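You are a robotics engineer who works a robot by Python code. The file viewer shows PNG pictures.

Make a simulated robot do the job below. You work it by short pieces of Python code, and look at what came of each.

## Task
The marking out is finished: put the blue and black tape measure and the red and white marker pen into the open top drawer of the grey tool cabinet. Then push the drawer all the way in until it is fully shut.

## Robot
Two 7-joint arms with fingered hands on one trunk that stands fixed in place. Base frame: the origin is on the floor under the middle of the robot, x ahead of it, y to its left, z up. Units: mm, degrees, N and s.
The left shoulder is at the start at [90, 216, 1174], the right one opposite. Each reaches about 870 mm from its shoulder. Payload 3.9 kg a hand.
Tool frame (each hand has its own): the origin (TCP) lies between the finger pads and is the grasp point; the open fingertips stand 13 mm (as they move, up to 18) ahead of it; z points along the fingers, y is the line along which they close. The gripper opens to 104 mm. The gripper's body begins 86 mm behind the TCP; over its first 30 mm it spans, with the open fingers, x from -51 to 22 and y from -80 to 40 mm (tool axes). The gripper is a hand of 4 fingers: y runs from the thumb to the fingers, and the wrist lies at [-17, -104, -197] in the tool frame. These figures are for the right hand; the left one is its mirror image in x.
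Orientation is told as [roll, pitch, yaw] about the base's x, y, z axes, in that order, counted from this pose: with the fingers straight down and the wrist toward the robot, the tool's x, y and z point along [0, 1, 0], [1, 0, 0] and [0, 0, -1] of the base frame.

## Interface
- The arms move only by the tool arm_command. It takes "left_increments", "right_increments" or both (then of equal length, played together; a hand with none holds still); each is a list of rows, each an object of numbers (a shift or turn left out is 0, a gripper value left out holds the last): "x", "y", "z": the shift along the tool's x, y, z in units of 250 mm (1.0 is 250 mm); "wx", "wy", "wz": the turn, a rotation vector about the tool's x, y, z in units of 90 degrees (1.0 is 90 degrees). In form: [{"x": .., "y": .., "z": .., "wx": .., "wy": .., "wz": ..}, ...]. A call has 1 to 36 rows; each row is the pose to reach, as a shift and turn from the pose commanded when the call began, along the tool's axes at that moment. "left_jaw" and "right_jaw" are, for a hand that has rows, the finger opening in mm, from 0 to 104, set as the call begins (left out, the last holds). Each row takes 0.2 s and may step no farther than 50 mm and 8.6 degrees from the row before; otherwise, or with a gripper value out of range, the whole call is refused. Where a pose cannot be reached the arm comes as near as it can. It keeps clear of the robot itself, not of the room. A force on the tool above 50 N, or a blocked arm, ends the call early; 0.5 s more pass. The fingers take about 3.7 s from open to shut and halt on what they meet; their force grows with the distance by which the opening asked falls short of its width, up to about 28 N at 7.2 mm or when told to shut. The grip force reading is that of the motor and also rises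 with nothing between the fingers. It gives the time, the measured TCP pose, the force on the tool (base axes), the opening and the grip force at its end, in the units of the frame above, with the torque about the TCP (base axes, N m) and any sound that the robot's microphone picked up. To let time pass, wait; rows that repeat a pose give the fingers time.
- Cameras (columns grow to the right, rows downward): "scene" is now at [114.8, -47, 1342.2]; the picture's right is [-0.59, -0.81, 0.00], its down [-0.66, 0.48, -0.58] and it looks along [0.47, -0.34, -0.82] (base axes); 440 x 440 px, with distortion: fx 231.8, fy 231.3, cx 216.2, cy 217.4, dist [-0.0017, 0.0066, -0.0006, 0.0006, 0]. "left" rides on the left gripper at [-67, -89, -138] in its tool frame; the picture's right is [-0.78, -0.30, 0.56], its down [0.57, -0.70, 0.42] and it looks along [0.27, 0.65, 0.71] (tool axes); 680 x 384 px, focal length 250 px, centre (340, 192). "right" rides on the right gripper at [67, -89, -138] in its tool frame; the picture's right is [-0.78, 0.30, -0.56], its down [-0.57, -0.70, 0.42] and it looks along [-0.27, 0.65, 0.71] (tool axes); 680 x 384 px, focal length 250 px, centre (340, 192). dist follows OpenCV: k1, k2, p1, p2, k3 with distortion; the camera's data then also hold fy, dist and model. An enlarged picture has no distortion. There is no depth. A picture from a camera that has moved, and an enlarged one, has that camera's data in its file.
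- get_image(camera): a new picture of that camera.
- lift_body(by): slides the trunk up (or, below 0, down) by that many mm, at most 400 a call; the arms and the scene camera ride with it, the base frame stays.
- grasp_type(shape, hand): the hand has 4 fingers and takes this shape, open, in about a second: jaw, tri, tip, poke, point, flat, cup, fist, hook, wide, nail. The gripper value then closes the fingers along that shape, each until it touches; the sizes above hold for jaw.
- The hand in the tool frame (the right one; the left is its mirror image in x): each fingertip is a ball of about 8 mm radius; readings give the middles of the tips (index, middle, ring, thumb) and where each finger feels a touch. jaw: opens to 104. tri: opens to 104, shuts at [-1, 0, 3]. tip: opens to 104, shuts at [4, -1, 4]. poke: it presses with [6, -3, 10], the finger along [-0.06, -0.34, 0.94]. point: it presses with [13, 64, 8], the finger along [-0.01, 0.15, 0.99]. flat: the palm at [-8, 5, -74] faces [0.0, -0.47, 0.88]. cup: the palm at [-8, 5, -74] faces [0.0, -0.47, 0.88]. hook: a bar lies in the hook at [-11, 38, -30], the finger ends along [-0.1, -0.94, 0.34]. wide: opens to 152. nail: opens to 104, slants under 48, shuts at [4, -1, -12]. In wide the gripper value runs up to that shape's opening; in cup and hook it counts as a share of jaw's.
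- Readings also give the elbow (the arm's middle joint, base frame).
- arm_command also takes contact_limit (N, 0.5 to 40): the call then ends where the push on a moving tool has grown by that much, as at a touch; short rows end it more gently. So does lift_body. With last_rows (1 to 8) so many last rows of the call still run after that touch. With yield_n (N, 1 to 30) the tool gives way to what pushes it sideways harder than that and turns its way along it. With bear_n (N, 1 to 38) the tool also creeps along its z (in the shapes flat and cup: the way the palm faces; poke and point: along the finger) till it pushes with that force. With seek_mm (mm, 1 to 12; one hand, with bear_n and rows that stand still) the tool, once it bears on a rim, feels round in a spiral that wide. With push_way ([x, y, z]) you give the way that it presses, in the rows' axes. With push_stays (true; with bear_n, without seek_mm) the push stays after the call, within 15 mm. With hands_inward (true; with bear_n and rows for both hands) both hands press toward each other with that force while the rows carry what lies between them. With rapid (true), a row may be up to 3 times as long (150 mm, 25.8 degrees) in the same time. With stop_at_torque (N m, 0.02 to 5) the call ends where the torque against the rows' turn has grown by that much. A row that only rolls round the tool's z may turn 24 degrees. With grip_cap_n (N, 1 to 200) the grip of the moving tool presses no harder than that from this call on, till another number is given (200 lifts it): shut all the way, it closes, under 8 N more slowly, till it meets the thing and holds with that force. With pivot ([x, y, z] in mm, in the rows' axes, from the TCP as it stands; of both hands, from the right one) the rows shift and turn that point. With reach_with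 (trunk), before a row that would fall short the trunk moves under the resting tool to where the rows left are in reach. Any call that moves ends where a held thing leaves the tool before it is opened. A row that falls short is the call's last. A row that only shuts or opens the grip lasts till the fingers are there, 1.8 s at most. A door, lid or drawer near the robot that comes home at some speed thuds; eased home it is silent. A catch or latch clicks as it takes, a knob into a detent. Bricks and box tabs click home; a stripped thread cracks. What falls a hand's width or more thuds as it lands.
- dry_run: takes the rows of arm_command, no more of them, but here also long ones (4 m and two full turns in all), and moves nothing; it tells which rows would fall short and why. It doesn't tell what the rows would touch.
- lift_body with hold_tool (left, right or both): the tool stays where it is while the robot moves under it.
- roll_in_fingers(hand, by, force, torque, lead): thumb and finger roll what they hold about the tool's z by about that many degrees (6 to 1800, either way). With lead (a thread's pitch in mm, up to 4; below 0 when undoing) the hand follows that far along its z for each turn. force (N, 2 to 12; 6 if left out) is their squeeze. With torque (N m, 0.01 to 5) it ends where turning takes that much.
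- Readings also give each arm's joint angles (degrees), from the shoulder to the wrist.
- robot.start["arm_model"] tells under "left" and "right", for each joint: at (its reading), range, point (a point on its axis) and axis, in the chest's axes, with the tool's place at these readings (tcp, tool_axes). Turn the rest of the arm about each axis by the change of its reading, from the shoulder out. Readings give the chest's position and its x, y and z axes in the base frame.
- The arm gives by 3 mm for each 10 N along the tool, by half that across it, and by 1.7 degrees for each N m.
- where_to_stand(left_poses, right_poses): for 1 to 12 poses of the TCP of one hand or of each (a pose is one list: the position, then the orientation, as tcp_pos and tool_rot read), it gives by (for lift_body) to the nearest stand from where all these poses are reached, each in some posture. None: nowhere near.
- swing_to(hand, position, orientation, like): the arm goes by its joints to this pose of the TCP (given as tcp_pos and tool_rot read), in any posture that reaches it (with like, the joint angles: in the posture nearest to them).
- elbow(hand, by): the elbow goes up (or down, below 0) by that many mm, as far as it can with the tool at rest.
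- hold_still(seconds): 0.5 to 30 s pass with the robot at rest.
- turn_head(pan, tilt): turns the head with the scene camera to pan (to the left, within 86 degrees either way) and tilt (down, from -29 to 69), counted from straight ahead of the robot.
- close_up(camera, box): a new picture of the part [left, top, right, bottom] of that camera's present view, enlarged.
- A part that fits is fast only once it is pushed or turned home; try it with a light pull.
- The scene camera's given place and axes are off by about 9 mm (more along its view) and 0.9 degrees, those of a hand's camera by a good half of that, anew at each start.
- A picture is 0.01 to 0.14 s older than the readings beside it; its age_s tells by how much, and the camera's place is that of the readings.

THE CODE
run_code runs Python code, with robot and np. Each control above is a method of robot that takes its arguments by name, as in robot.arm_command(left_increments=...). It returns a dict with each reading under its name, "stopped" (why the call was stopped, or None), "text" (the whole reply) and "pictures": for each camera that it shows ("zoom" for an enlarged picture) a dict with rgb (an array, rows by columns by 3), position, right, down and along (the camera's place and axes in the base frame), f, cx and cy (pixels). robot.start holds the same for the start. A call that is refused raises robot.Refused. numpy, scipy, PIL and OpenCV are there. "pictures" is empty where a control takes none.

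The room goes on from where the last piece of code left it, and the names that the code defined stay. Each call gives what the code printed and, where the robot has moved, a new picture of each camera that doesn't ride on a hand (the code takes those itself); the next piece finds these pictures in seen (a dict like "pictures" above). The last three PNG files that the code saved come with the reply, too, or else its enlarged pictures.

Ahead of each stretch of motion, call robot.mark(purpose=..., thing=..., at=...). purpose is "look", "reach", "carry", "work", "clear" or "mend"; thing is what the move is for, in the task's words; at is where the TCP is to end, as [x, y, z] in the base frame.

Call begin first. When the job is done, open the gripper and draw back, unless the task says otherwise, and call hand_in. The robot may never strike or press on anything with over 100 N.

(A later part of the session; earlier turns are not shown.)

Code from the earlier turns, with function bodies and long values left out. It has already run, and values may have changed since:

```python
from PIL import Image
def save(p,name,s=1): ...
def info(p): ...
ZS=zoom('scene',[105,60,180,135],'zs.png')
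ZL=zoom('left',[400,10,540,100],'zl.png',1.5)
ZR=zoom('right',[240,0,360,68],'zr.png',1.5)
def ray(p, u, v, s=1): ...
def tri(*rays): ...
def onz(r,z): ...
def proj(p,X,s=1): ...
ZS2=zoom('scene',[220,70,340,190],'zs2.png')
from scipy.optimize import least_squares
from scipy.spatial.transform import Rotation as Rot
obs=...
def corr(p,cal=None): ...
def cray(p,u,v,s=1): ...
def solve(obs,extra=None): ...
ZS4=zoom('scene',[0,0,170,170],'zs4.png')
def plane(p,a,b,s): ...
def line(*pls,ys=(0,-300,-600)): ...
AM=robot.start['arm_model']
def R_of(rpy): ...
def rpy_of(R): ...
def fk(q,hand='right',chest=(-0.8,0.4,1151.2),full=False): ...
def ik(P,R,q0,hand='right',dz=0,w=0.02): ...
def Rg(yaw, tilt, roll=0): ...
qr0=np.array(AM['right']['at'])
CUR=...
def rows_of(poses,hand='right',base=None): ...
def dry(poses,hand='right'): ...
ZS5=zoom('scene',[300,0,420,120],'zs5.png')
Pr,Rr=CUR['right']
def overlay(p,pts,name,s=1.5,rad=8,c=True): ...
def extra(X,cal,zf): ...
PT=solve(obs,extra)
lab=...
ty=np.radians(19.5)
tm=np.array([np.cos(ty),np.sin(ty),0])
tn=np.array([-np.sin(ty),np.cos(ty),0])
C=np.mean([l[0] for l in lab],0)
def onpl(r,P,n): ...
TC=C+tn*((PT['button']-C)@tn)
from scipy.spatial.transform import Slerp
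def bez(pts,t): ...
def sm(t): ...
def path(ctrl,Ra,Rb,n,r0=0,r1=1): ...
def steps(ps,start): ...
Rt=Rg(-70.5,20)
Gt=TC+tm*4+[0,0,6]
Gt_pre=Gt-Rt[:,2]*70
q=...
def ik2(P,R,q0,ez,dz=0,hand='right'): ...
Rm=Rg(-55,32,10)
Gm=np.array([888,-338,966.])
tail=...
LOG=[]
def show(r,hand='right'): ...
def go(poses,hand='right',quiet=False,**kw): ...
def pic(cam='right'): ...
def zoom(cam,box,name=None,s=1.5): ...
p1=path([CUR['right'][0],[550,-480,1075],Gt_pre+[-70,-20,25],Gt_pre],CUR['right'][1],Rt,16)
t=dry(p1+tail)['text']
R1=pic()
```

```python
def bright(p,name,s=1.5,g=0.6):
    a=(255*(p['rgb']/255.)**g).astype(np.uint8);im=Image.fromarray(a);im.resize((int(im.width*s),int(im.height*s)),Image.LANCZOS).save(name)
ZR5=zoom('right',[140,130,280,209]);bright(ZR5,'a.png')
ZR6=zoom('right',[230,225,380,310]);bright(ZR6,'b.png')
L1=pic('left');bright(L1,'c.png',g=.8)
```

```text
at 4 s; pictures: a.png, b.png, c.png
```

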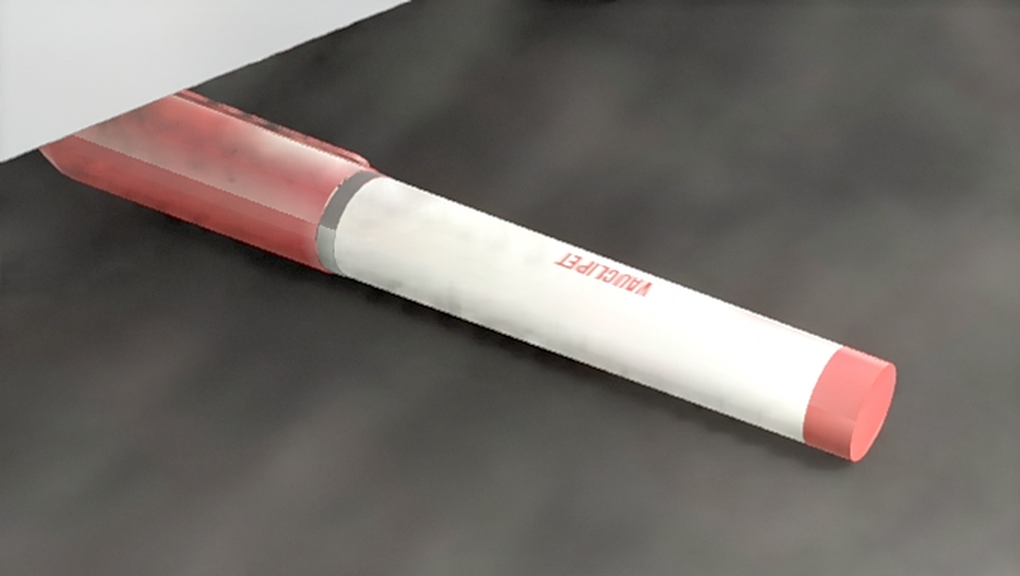

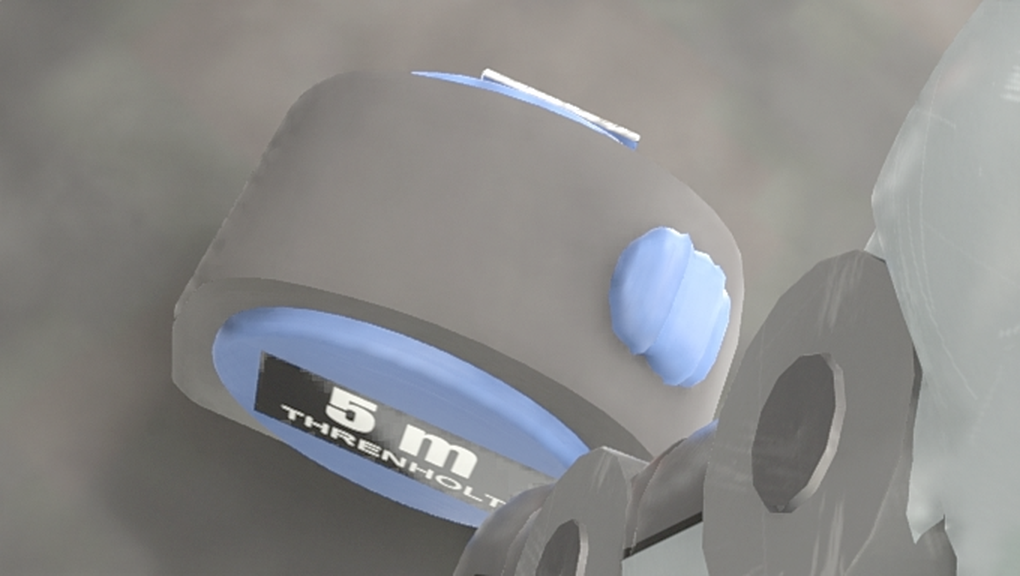

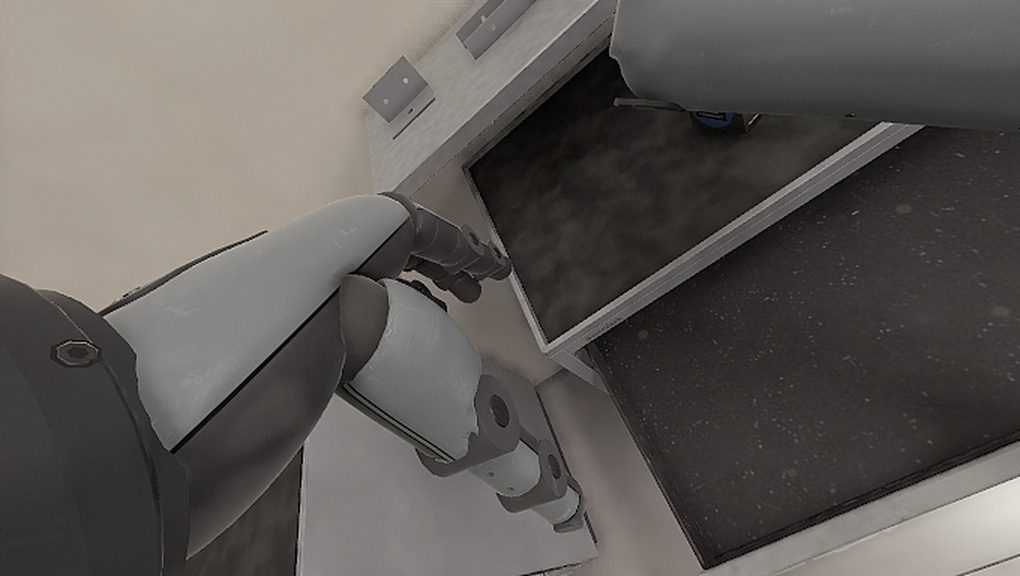

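```python
obs['mend'].append((ZR5,873,412,1.5));obs['mlabel'].append((ZR5,604,274,1.5));obs['button'].append((ZR6,683,300,1.5))
obs['lab0']=[(ZS,393,424,2),(ZL,458,366,1.5),(ZR6,262,351,1.5)]
obs['lab3']=[(ZS,420,520,2),(ZL,476,432,1.5),(ZR6,254,410,1.5)]
obs['lab1']=[(ZS,510,468,2),(ZL,591,386,1.5)];obs['lab2']=[(ZS,533,567,2),(ZL,604,453,1.5)]
obs['mcap']=[(ZS,163,222,2),(ZL,174,181,1.5),(ZR,633,104,1.5)]
PT=solve(obs,extra)
for n in PT: print(n,PT[n],tri(*[cray(*o) for o in obs[n]])[1])
print('shelf bottom edge',line(plane(ZS4,(80,305),(878,139),2),plane(R1,(0,310),(670,49),1.5),ys=(-150,-300,-450)))
print('shelf top edge',line(plane(ZS4,(45,244),(878,86),2),plane(R1,(0,214),(640,33),1.5),ys=(-150,-300,-450)))
a=zoom('left',[380,0,560,100]);bright(a,'a.png')
b=zoom('scene',[70,0,190,120]);bright(b,'b.png',2)
print(proj(corr(a),R1['position'],1.5),proj(corr(b),R1['position'],2),R1['position'])
```

```text
S [-7.11, -2.11, 19.27, 1.03, 0.93, 0.4]
L [-1.62, -0.07, -2.54, 0.27, 0.27, 0.05]
R [1.3, -2.06, 1.53, 0.17, 0.48, 0.29]
cost 21.458703247694395 floor 852.1237100095121
button [ 746.6 -302.1 1022.2] [0.3 0.3 0.6 0.4]
hookL [ 730.7 -298.3  972.1] [0.3 0.4 0.2]
hookR [ 736.6 -315.5  972.4] [0.1 0.1 0.1]
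mend [ 877.2 -347.3  967.7] [0.3 0.1 0.3]
mlabel [ 920.1 -330.4  976.3] [0.4 0.6 0.3 0.4]
stamp [ 805.3 -478.7 1033.2] [0.3 0.3]
dfR [ 392.9 -610.2  933.1] [0.4 0.4]
hRo [ 346.5 -588.2  930. ] [0.4 0.4]
hRi [ 377.9 -588.5  929.8] [0.6 0.6]
fA [641.  -63.1 852.1] [0.2 0.3 0.2]
fB [ 436.7 -106.5  852.1] [0.2 0.2]
f2 [ 479.8 -333.8  852.1] [0.  0.6 0.5]
f1 [ 491.3 -375.5  852.1] [0.5 0.5]
fC [ 605.1 -367.2  852.1] [0.2 0.2]
fp1 [ 510.3 -258.   852.1] [0.3 0.3 0.2]
fp2 [ 508.6 -262.5  852.1] [0.4 0.6 0.5]
fp3 [ 463.7 -202.2  852.1] [0.2 0.1 0.2]
fp4 [ 629.6 -337.9  852.1] [0.2 0.2]
cFLin [641.2  29.9 967.9] [0.9 0.9]
cFLseam [630.3  38.3 954.4] [0.3 0.3]
hdrTop [630.   17.3 954.8] [0.1 0.1]
hdrBot [628.2  17.1 935.7] [0.9 0.9]
b1 [ 942.3 -100.6 1148.8] [0.1 0.1]
b2 [ 945.2 -101.7 1172.9] [0.4 0.4]
b3 [ 986.5 -100.1 1173.5] [0.7 0.7]
b4 [ 938.1 -140.8 1163.1] [0.4 0.4]
lab0 [ 782.4 -269.5 1005.1] [0.2 0.3 0.1]
lab3 [ 782.4 -269.6  981.5] [0.3 0.2 0.2]
lab1 [ 743.2 -280.9 1007.3] [0.1 0.1]
lab2 [ 744.2 -281.5  983.1] [0.2 0.2]
mcap [1003.7 -292.7  968.1] [0.1 0.2 0.1]
shelf bottom edge [[ 837.3 -150.  1124.2]
 [ 833.7 -300.  1125.1]
 [ 830.1 -450.  1125.9]]
shelf top edge [[ 837.9 -150.  1145.2]
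 [ 835.8 -300.  1145.6]
 [ 833.7 -450.  1145.9]]
[ 106.6 -176.6] [148.4  -9.6] [ 736.6 -210.8 1217.8]
at 4 s; pictures: a.png, b.png
```

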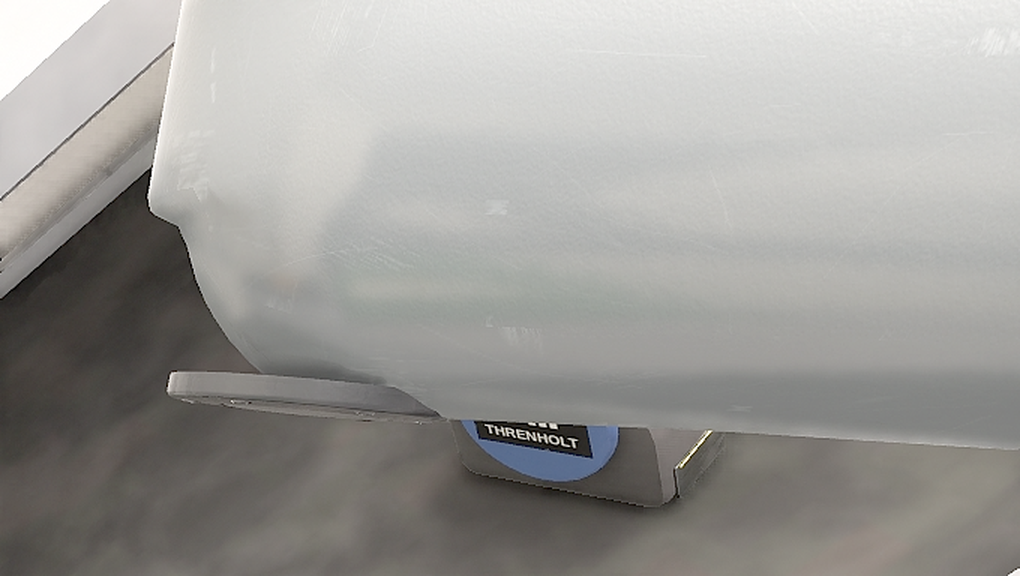

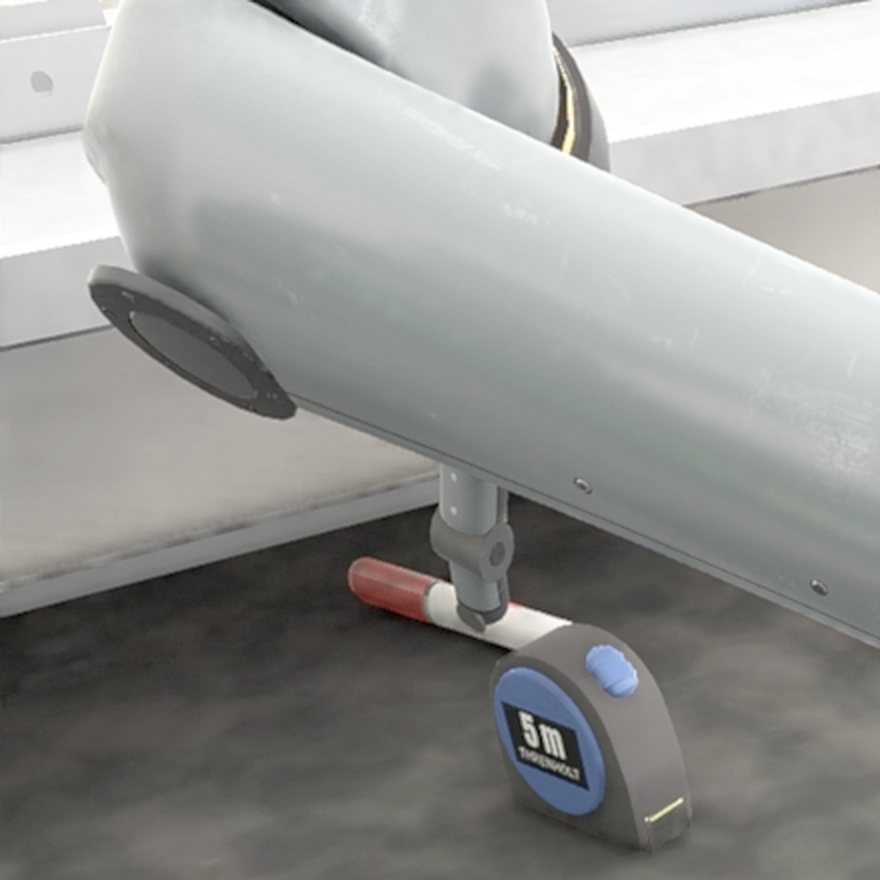

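```python
Gt=np.array([775.5,-292,997.5])
r=go(path([CUR['right'][0],Gt],Rt,Rt,6),quiet=True);print(r['stopped'],r['right_tcp_pos'],r['right_force'])
if not r['stopped']:
    r=go([(Gt,Rt)],right_jaw=26,grip_cap_n=20)
R2=pic();bright(R2,'a.png')
b=zoom('scene',[105,60,185,140]);bright(b,'b.png',2)
```

```text
None [773.4, -292.3, 996.9] [-0.2, 0.5, 0.0]
time_s: 7.4
right_tcp_pos: [773.9, -292.7, 996.8]
right_tool_rot: [19.8, 0.1, -70.5]
right_force: [0.6, -0.4, 0.9]
right_mean force: [0.14, -0.16, 0.18]
right_torque: [-0.03, -0.02, 0.01]
right_finger_gap: 26.1
right_gripper_force: 7.0
right_shape: jaw
right_fingertips: [[9.0, 20.1, 3.4], [-10.6, 19.7, 3.9], [-31.4, 20.2, 1.0], [0.6, -22.3, 3.0]]
right_touch: [[9.7, 15.3, 3.7], [-11.0, 14.1, 3.6], [-30.9, 14.3, 1.2], [0.5, -17.3, 2.6]]
right_joint angles: [64.9, 42.2, -48.7, 69.2, 31.1, -89.6, 108.3]
right_elbow: [340.5, -346.0, 1099.5]
right joints allow a turn about the tool's z of: [40.0, -140.0]
trunk travel left (down, up): [-603.0, 337.0]
chest position: [-0.8, 0.4, 1151.0]
chest axes: [[1.0, 0.0, -0.0002], [0.0, 1.0, 0.0002], [0.0002, -0.0002, 1.0]]
head pan, tilt: [-35.9, 54.7]
aim [ 775.5 -292.   997.5] [ 20.    0.  -70.5]
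at 7 s; pictures: scene, a.png, b.png
```

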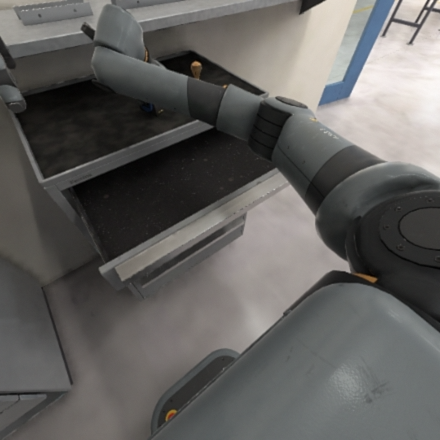

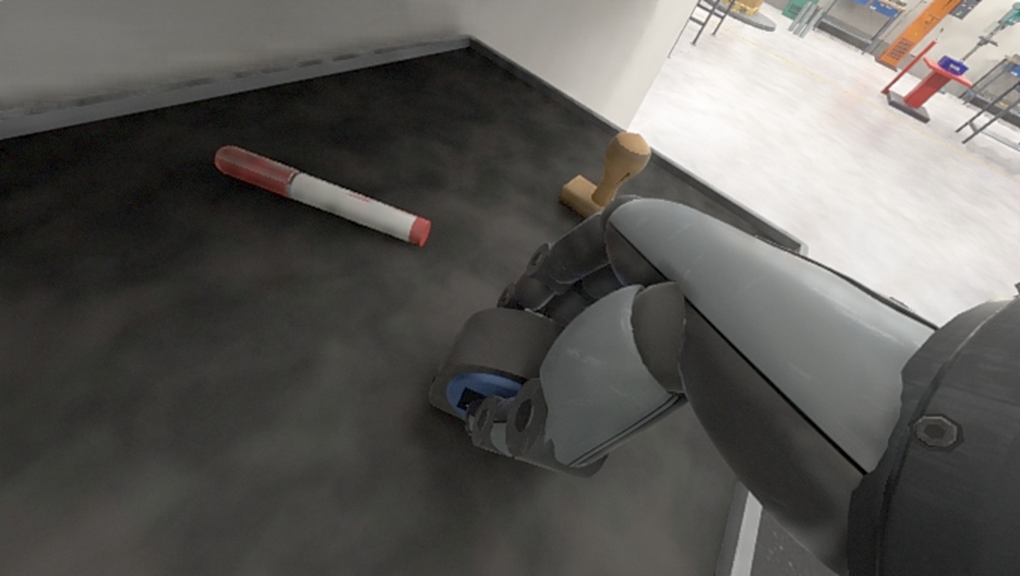

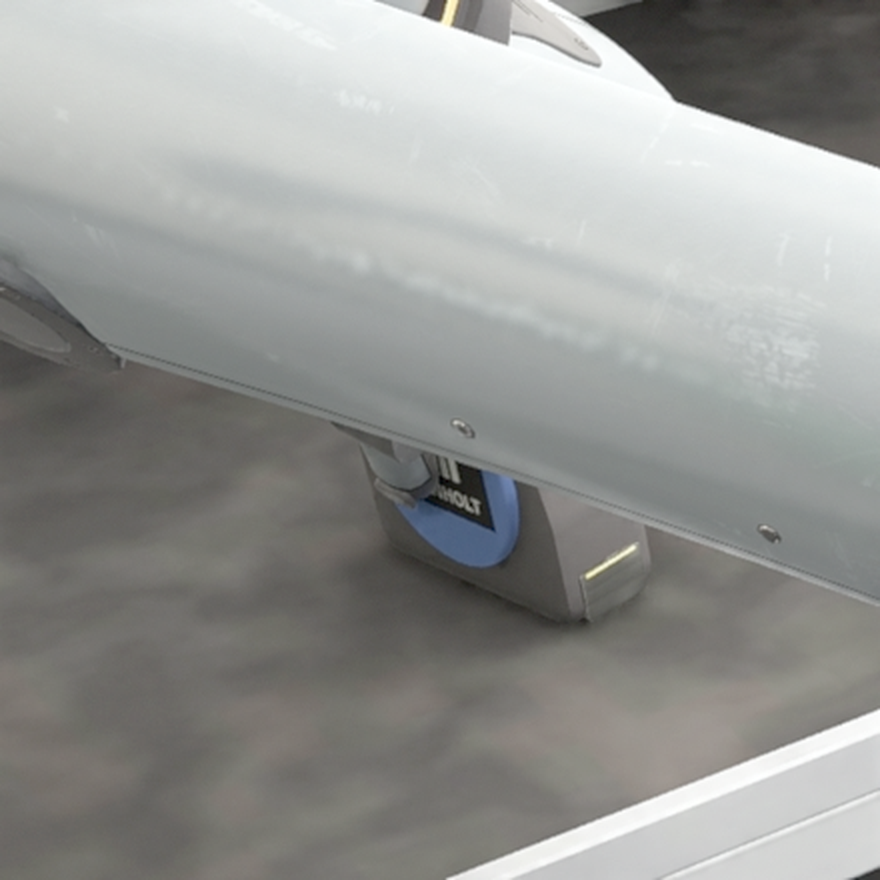

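```python
ZR7=zoom('right',[130,80,300,176]);bright(ZR7,'c.png')
Rd=Rg(-55,20);Dt=np.array([515,-400,906.])
p2=path([Gt,Gt+[-5,0,70],[640,-345,1060],[505,-405,1080],[515,-400,1030],Dt],Rt,Rd,18,0.15,0.8)
for P,R in p2: print(P,end=' ')
t=dry(p2)['text'];print(steps(p2,CUR['right']),t);assert t.startswith('every')
r=go([(Gt,Rt)],right_jaw=16,grip_cap_n=18,quiet=True);print(r['right_finger_gap'],r['right_gripper_force'],r.get('right_touch'))
robot.mark(purpose='carry',thing='blue and black tape measure',at=[515,-400,891])
r=go(p2)
R3=pic();bright(R3,'a.png')
b=zoom('left',[520,60,680,300]);bright(b,'b.png')
```

```text
[ 775.1 -292.1 1001.2] [ 772.1 -293.  1011.3] [ 762.9 -296.4 1024.6] [ 746.  -303.  1036.5] [ 723.3 -312.1 1045.6] [ 696.7 -323.1 1052.1] [ 667.3 -335.3 1056.3] [ 636.1 -348.4 1057.9] [ 604.2 -361.9 1056.6] [ 572.8 -375.3 1050.6] [ 544.5 -387.4 1036.9] [ 525.4 -395.7 1012.9] [ 517.5 -399.   984.8] [ 515.3 -399.9  958.8] [ 514.9 -400.   937. ] [ 515.  -400.   920.3] [ 515.  -400.   909.7] [ 515. -400.  906.] (np.float64(34.69237576936949), 1.9823414604902632) every row is in reach
right fingertips at the last pose, as now bent (base frame): [[533.0, -411.0, 906.0], [518.0, -422.0, 899.0], [501.0, -433.0, 895.0], [501.0, -381.0, 903.0]]
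26.5 17.4 [[8.8, 14.6, 4.1], [-11.2, 14.3, 3.7], [-29.8, 14.5, 0.1], [-0.1, -17.0, 1.9]]
time_s: 11.9
right_tcp_pos: [512.4, -401.4, 906.4]
right_tool_rot: [20.0, 0.0, -54.8]
right_force: [-0.1, 0.7, -2.6]
right_torque: [0.02, -0.04, -0.01]
right_finger_gap: 25.6
right_gripper_force: 18.6
right_shape: jaw
right_fingertips: [[9.0, 20.1, 3.4], [-10.6, 19.7, 3.9], [-31.0, 19.1, 0.0], [0.6, -22.3, 3.0]]
right_touch: [[8.8, 15.0, 4.2], [-11.1, 14.0, 4.0], [-30.8, 14.5, 1.4], [-0.4, -17.1, 2.3]]
right_joint angles: [-11.7, 75.4, -4.4, 129.7, 29.7, -72.4, 104.8]
right_elbow: [65.4, -504.1, 1075.2]
right joints allow a turn about the tool's z of: [80.0, -70.0]
trunk travel left (down, up): [-603.0, 337.0]
chest position: [-0.6, 0.2, 1151.2]
chest axes: [[1.0, 0.0, -0.0004], [0.0, 1.0, 0.0003], [0.0004, -0.0003, 1.0]]
head pan, tilt: [-35.9, 54.7]
aim [ 515. -400.  906.] [ 20.   0. -55.]
at 12 s; pictures: scene, c.png, a.png, b.png
```

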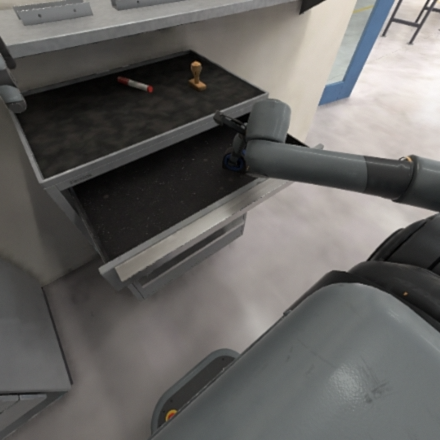

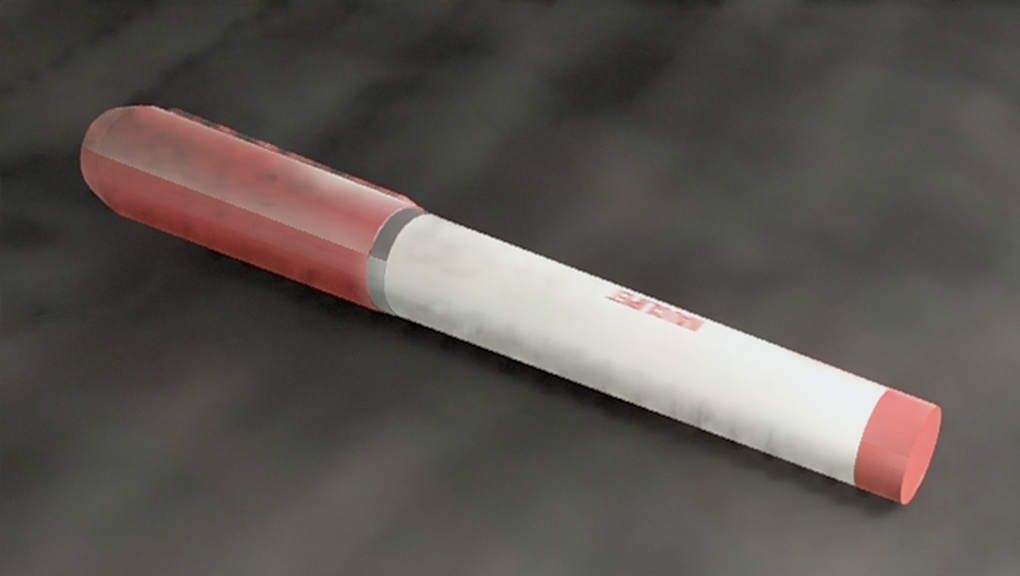

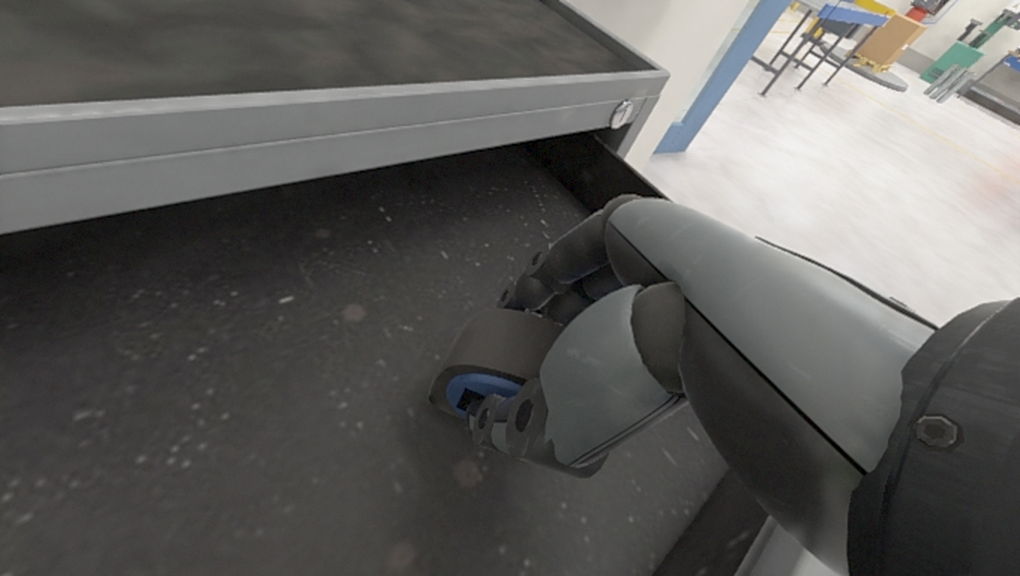

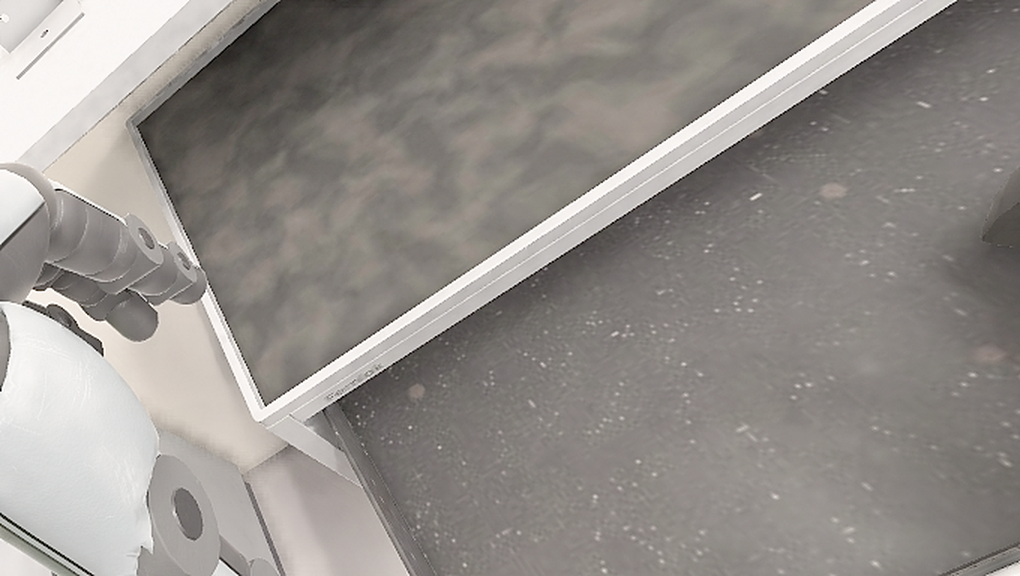

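```python
ZL5=b
obs['mend'].append((ZR7,921,454,1.5));obs['mlabel'].append((ZR7,656,310,1.5));obs['mcap'].append((ZR7,108,157,1.5))
obs['fC']+= [(R3,353,313,1.5),(ZL5,833,190,1.5)];obs['fp4']+=[(R3,286,300,1.5),(ZL5,755,197,1.5)];obs['f1'].append((R3,467,472,1.5));obs['f2'].append((R3,402,554,1.5))
obs['lock']=[(ZS2,279,266,2),(R3,622,114,1.5)];obs['cFR']=[(ZS2,358,170,2),(R3,669,74,1.5)]
PT=solve(obs,extra)
for n in PT: print(n,PT[n],tri(*[cray(*o) for o in obs[n]])[1])
print('hdr bottom',line(plane(R3,(0,234),(608,127),1.5),plane(ZL5,(312,418),(958,0),1.5),ys=(-200,-400,-550)))
print('hdr seam',line(plane(R3,(0,174),(660,94),1.5),plane(ZL5,(290,413),(927,0),1.5),ys=(-200,-400,-550)))
b=zoom('scene',[200,85,300,185]);overlay(b,[R3['position']],'b.png',2,rad=10)
```

```text
S [-7.71, -2.24, 19.28, 1.01, 0.98, 0.4]
L [-1.55, -0.08, -2.31, 0.28, 0.27, 0.08]
R [1.42, -2.04, 1.43, 0.17, 0.48, 0.26]
cost 25.183473569272138 floor 852.1023321572917
button [ 746.5 -302.1 1022.2] [0.3 0.3 0.6 0.5]
hookL [ 730.4 -298.2  972.1] [0.3 0.5 0.2]
hookR [ 736.3 -315.4  972.4] [0.2 0.1 0. ]
mend [ 876.8 -347.3  967.9] [0.3 0.2 0.2 0.3]
mlabel [ 919.7 -330.4  976.4] [0.6 0.5 0.4 0.3 0.4]
stamp [ 804.8 -478.5 1033.3] [0.3 0.3]
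dfR [ 392.9 -610.5  933.1] [0.5 0.5]
hRo [ 346.5 -588.5  929.9] [0.4 0.4]
hRi [ 377.9 -588.7  929.7] [0.6 0.6]
fA [640.9 -63.2 852.1] [0.1 0.4 0.3]
fB [ 436.7 -106.4  852.1] [0.1 0.1]
f2 [ 479.8 -333.8  852.1] [0.1 0.6 0.4 0.2]
f1 [ 491.3 -375.6  852.1] [0.5 0.7 0.2]
fC [ 604.5 -367.4  852.1] [0.6 0.4 0.8 1. ]
fp1 [ 510.3 -258.   852.1] [0.2 0.2 0.2]
fp2 [ 508.5 -262.4  852.1] [0.4 0.6 0.5]
fp3 [ 463.7 -202.2  852.1] [0.4 0.2 0.3]
fp4 [ 629.4 -338.   852.1] [0.4 0.1 0.3 0.6]
cFLin [641.3  29.8 967.8] [0.8 0.8]
cFLseam [630.5  38.2 954.2] [0.3 0.3]
hdrTop [630.2  17.2 954.6] [0.1 0.1]
hdrBot [628.3  17.  935.5] [0.9 0.9]
b1 [ 943.3 -100.9 1148.2] [0.2 0.2]
b2 [ 946.4 -102.  1172.3] [0.5 0.5]
b3 [ 987.9 -100.4 1172.9] [0.7 0.7]
b4 [ 939.  -141.1 1162.6] [0.4 0.4]
lab0 [ 782.3 -269.5 1004.9] [0.2 0.3 0.1]
lab3 [ 782.3 -269.7  981.4] [0.3 0.2 0.2]
lab1 [ 743.  -280.9 1007.2] [0.1 0.1]
lab2 [ 744.  -281.5  983. ] [0.1 0.1]
mcap [1001.5 -292.6  968.6] [0.2 0.4 0.1 0.4]
lock [ 630.1 -594.2  940.7] [0.2 0.2]
cFR [ 634.5 -639.6  967.3] [0. 0.]
hdr bottom [[ 628.4 -200.   935.5]
 [ 629.7 -400.   933. ]
 [ 630.7 -550.   931. ]]
hdr seam [[ 629.8 -200.   955. ]
 [ 627.9 -400.   955.9]
 [ 626.4 -550.   956.6]]
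at 12 s; pictures: b.png
```

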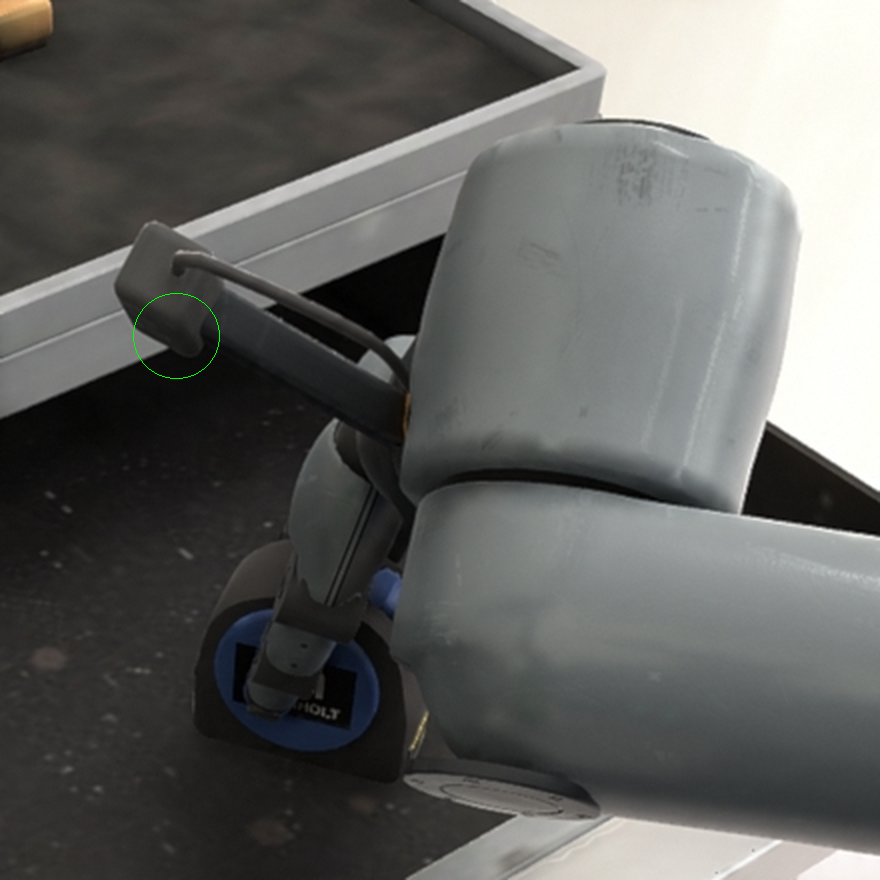

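```python
ps=[(Dt-[0,0,d],Rd) for d in (5,9,12,14,16,18,20,22,24)]
r=go(ps,contact_limit=3)
```

```text
time_s: 14.0
right_tcp_pos: [513.1, -401.7, 889.0]
right_tool_rot: [20.0, 0.0, -54.8]
right_force: [0.8, 0.2, -1.5]
right_torque: [0.0, -0.05, 0.01]
right_finger_gap: 24.2
right_gripper_force: 18.3
right_shape: jaw
right_fingertips: [[9.0, 20.1, 3.4], [-10.6, 19.7, 3.9], [-31.7, 20.2, 0.2], [0.6, -22.3, 3.0]]
right_touch: [[8.8, 15.2, 4.5], [-11.1, 14.9, 4.2], [-31.5, 14.4, -0.3], [0.1, -16.9, 2.7]]
right_joint angles: [-11.3, 74.1, -7.1, 128.4, 27.0, -71.1, 105.3]
right_elbow: [64.0, -500.8, 1065.0]
right joints allow a turn about the tool's z of: [80.0, -150.0]
trunk travel left (down, up): [-603.0, 337.0]
chest position: [-0.7, 0.3, 1151.2]
chest axes: [[1.0, 0.0, -0.0003], [0.0, 1.0, 0.0002], [0.0003, -0.0002, 1.0]]
head pan, tilt: [-35.9, 54.7]
stopped in row 8 (right hand): the force on the tool changed by as much as was asked; the commanded pose now lies on the row's line, as far along as the tool got
aim [ 515. -400.  882.] [ 20.   0. -55.]
at 14 s; pictures: scene
```

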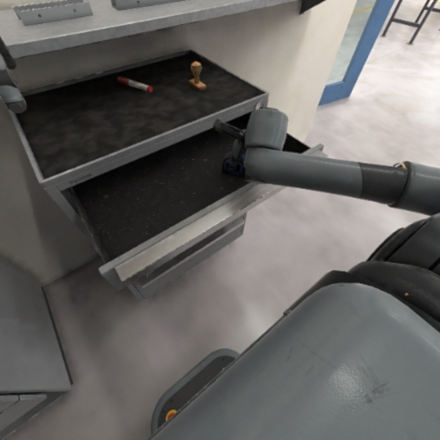

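```python
CUR['right']=(np.array([515,-400,889.]),Rd)
U=np.array([570,-400,1030.])
robot.mark(purpose='clear',thing='blue and black tape measure',at=U.tolist())
r=go([(np.array([515,-400,888.3]),Rd)],right_jaw=62,quiet=True);print(r['right_finger_gap'],r.get('right_touch'),r['right_force'])
p3=path([CUR['right'][0],[510,-401,970],[510,-401,1020],U],Rd,Rg(-55,26,4),10,0.4,1)
r=go(p3)
robot.mark(purpose='reach',thing='red and white marker pen',at=[892,-340,970])
r=robot.grasp_type(shape='tip',hand='right');show(r)
R4=pic();bright(R4,'a.png')
b=zoom('scene',[170,50,300,180]);bright(b,'b.png',2)
c=pic('left');bright(c,'c.png')
```

```text
62.7 None [0.9, -0.1, 0.1]
time_s: 17.9
right_tcp_pos: [568.6, -399.8, 1030.4]
right_tool_rot: [25.7, -3.7, -55.0]
right_force: [-0.6, -0.3, 0.2]
right_torque: [-0.02, 0.0, -0.02]
right_finger_gap: 62.9
right_gripper_force: 0.0
right_shape: jaw
right_fingertips: [[10.6, 39.1, 4.5], [-10.5, 39.7, 3.8], [-33.7, 39.6, 1.3], [0.5, -40.5, 3.3]]
right_joint angles: [4.4, 81.8, -1.3, 126.4, 42.2, -76.8, 103.2]
right_elbow: [110.4, -510.0, 1111.6]
right joints allow a turn about the tool's z of: [80.0, -60.0]
trunk travel left (down, up): [-603.0, 337.0]
chest position: [0.2, 0.6, 1152.0]
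chest axes: [[1.0, 0.0, -0.0002], [0.0, 1.0, 0.0002], [0.0002, -0.0002, 1.0]]
head pan, tilt: [-35.9, 54.7]
aim [ 570. -400. 1030.] [ 26.  -4. -55.]
time_s: 18.8
right_tcp_pos: [568.3, -399.7, 1030.6]
right_tool_rot: [25.7, -3.6, -55.0]
right_force: [-1.2, 0.1, 0.3]
right_torque: [0.0, -0.01, 0.03]
right_finger_gap: 95.1
right_gripper_force: 0.1
right_shape: tip
right_fingertips: [[11.5, 55.8, 3.8], [-11.3, -4.1, -41.4], [-30.0, -7.2, -51.9], [0.5, -59.5, 1.6]]
right_joint angles: [4.2, 81.7, -1.2, 126.5, 42.1, -76.7, 103.2]
right_elbow: [109.5, -509.1, 1112.4]
trunk travel left (down, up): [-603.0, 337.0]
chest position: [0.1, 0.7, 1152.0]
chest axes: [[1.0, 0.0, -0.0001], [0.0, 1.0, 0.0001], [0.0001, -0.0001, 1.0]]
head pan, tilt: [-35.9, 54.7]
at 22 s; pictures: scene, a.png, b.png, c.png
```

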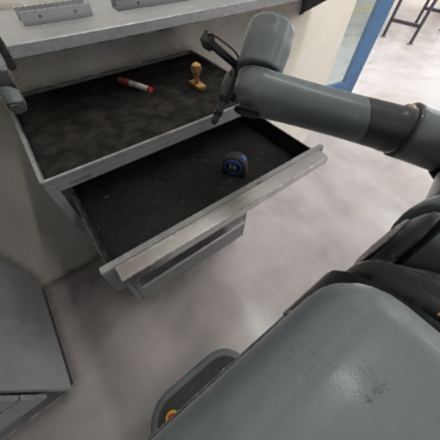

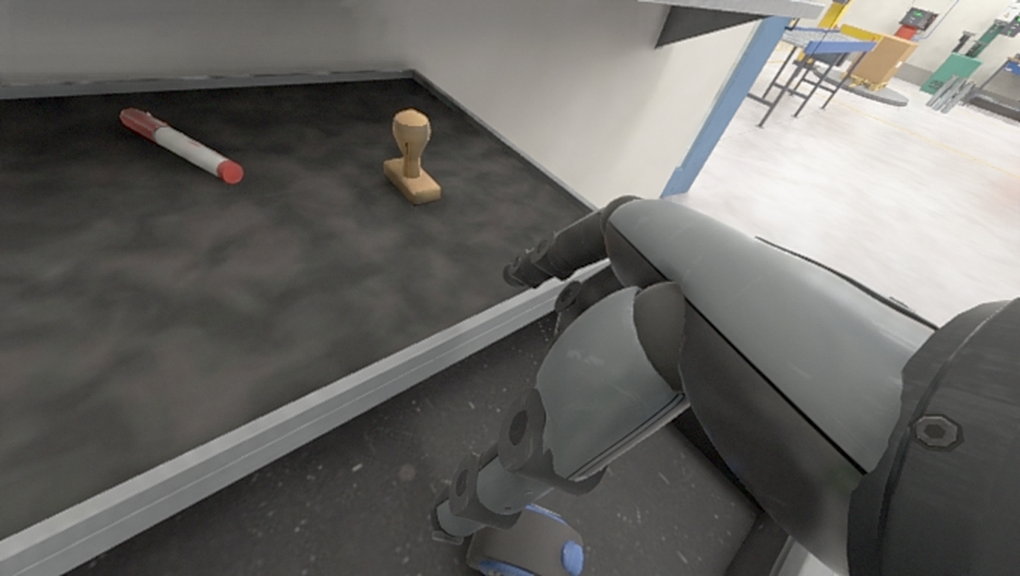

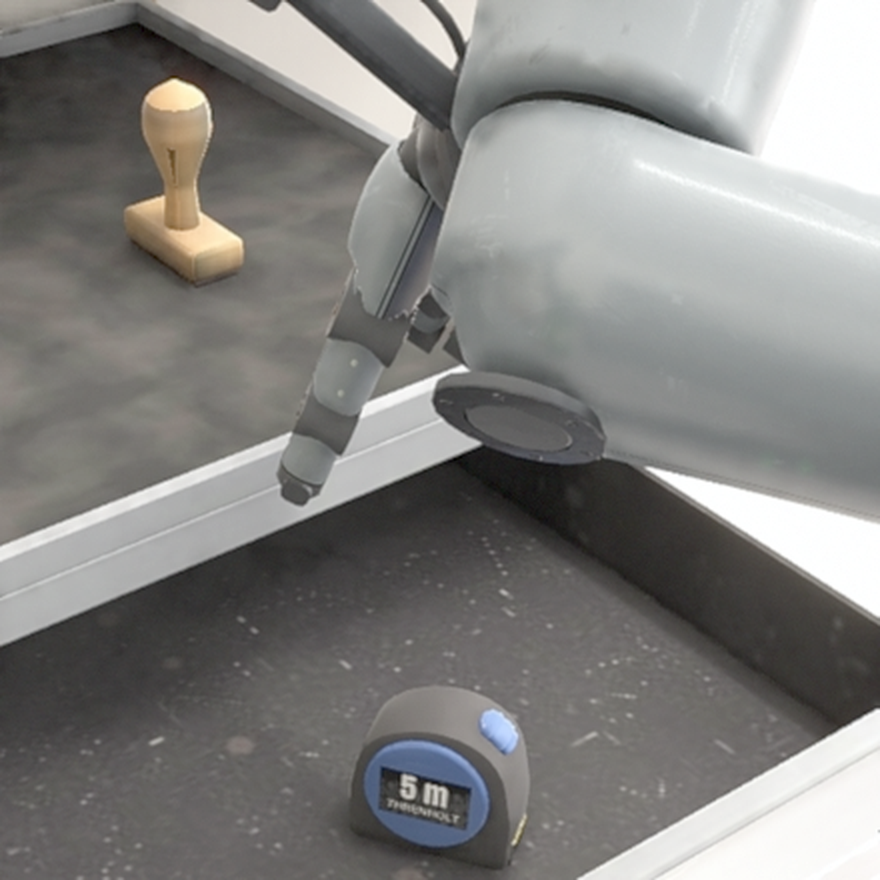

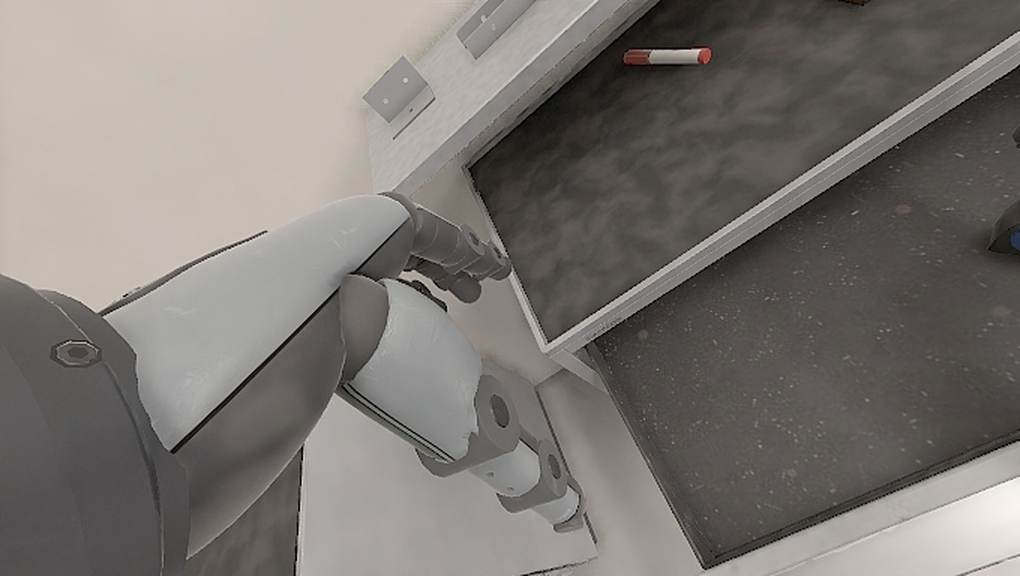

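```python
Pn,Rn=np.array(r['right_tcp_pos']),R_of(r['right_tool_rot'])
def tool_pt(p,u,v,s,x,P,R):
    return R.T@(onpl(cray(p,u,v,s),P+R[:,0]*x,R[:,0])-P)
for nm,uv,x in [('iMCP',(410,185),14),('iPIP',(245,405),22),('iDIP',(175,504),20),('mPIP',(245,332),-2),('thMP',(650,451),16),('thIP',(618,630),10)]:
    print(nm,tool_pt(ZS5,*uv,2,x,Pr,Rr))
print('mid PIP curled',tool_pt(R4,567,297,1.5,-2,Pn,Rn))
a=zoom('right',[320,150,440,230]);bright(a,'a.png')
b=zoom('scene',[205,75,265,135]);overlay(b,[Pn+Rn@np.array(t) for t in r['right_fingertips']],'b.png',2)
ZR8=zoom('right',[70,60,180,130]);bright(ZR8,'c.png')
```

```text
iMCP [ 14.   28.1 -80.2]
iPIP [ 22.   42.6 -37.6]
iDIP [ 20.   52.8 -13.1]
mPIP [ -2.   62.9 -42.4]
thMP [ 16.  -44.1 -52.6]
thIP [ 10.  -54.2 -20. ]
mid PIP curled [ -2.   29.6 -31.1]
at 25 s; pictures: a.png, b.png, c.png
```

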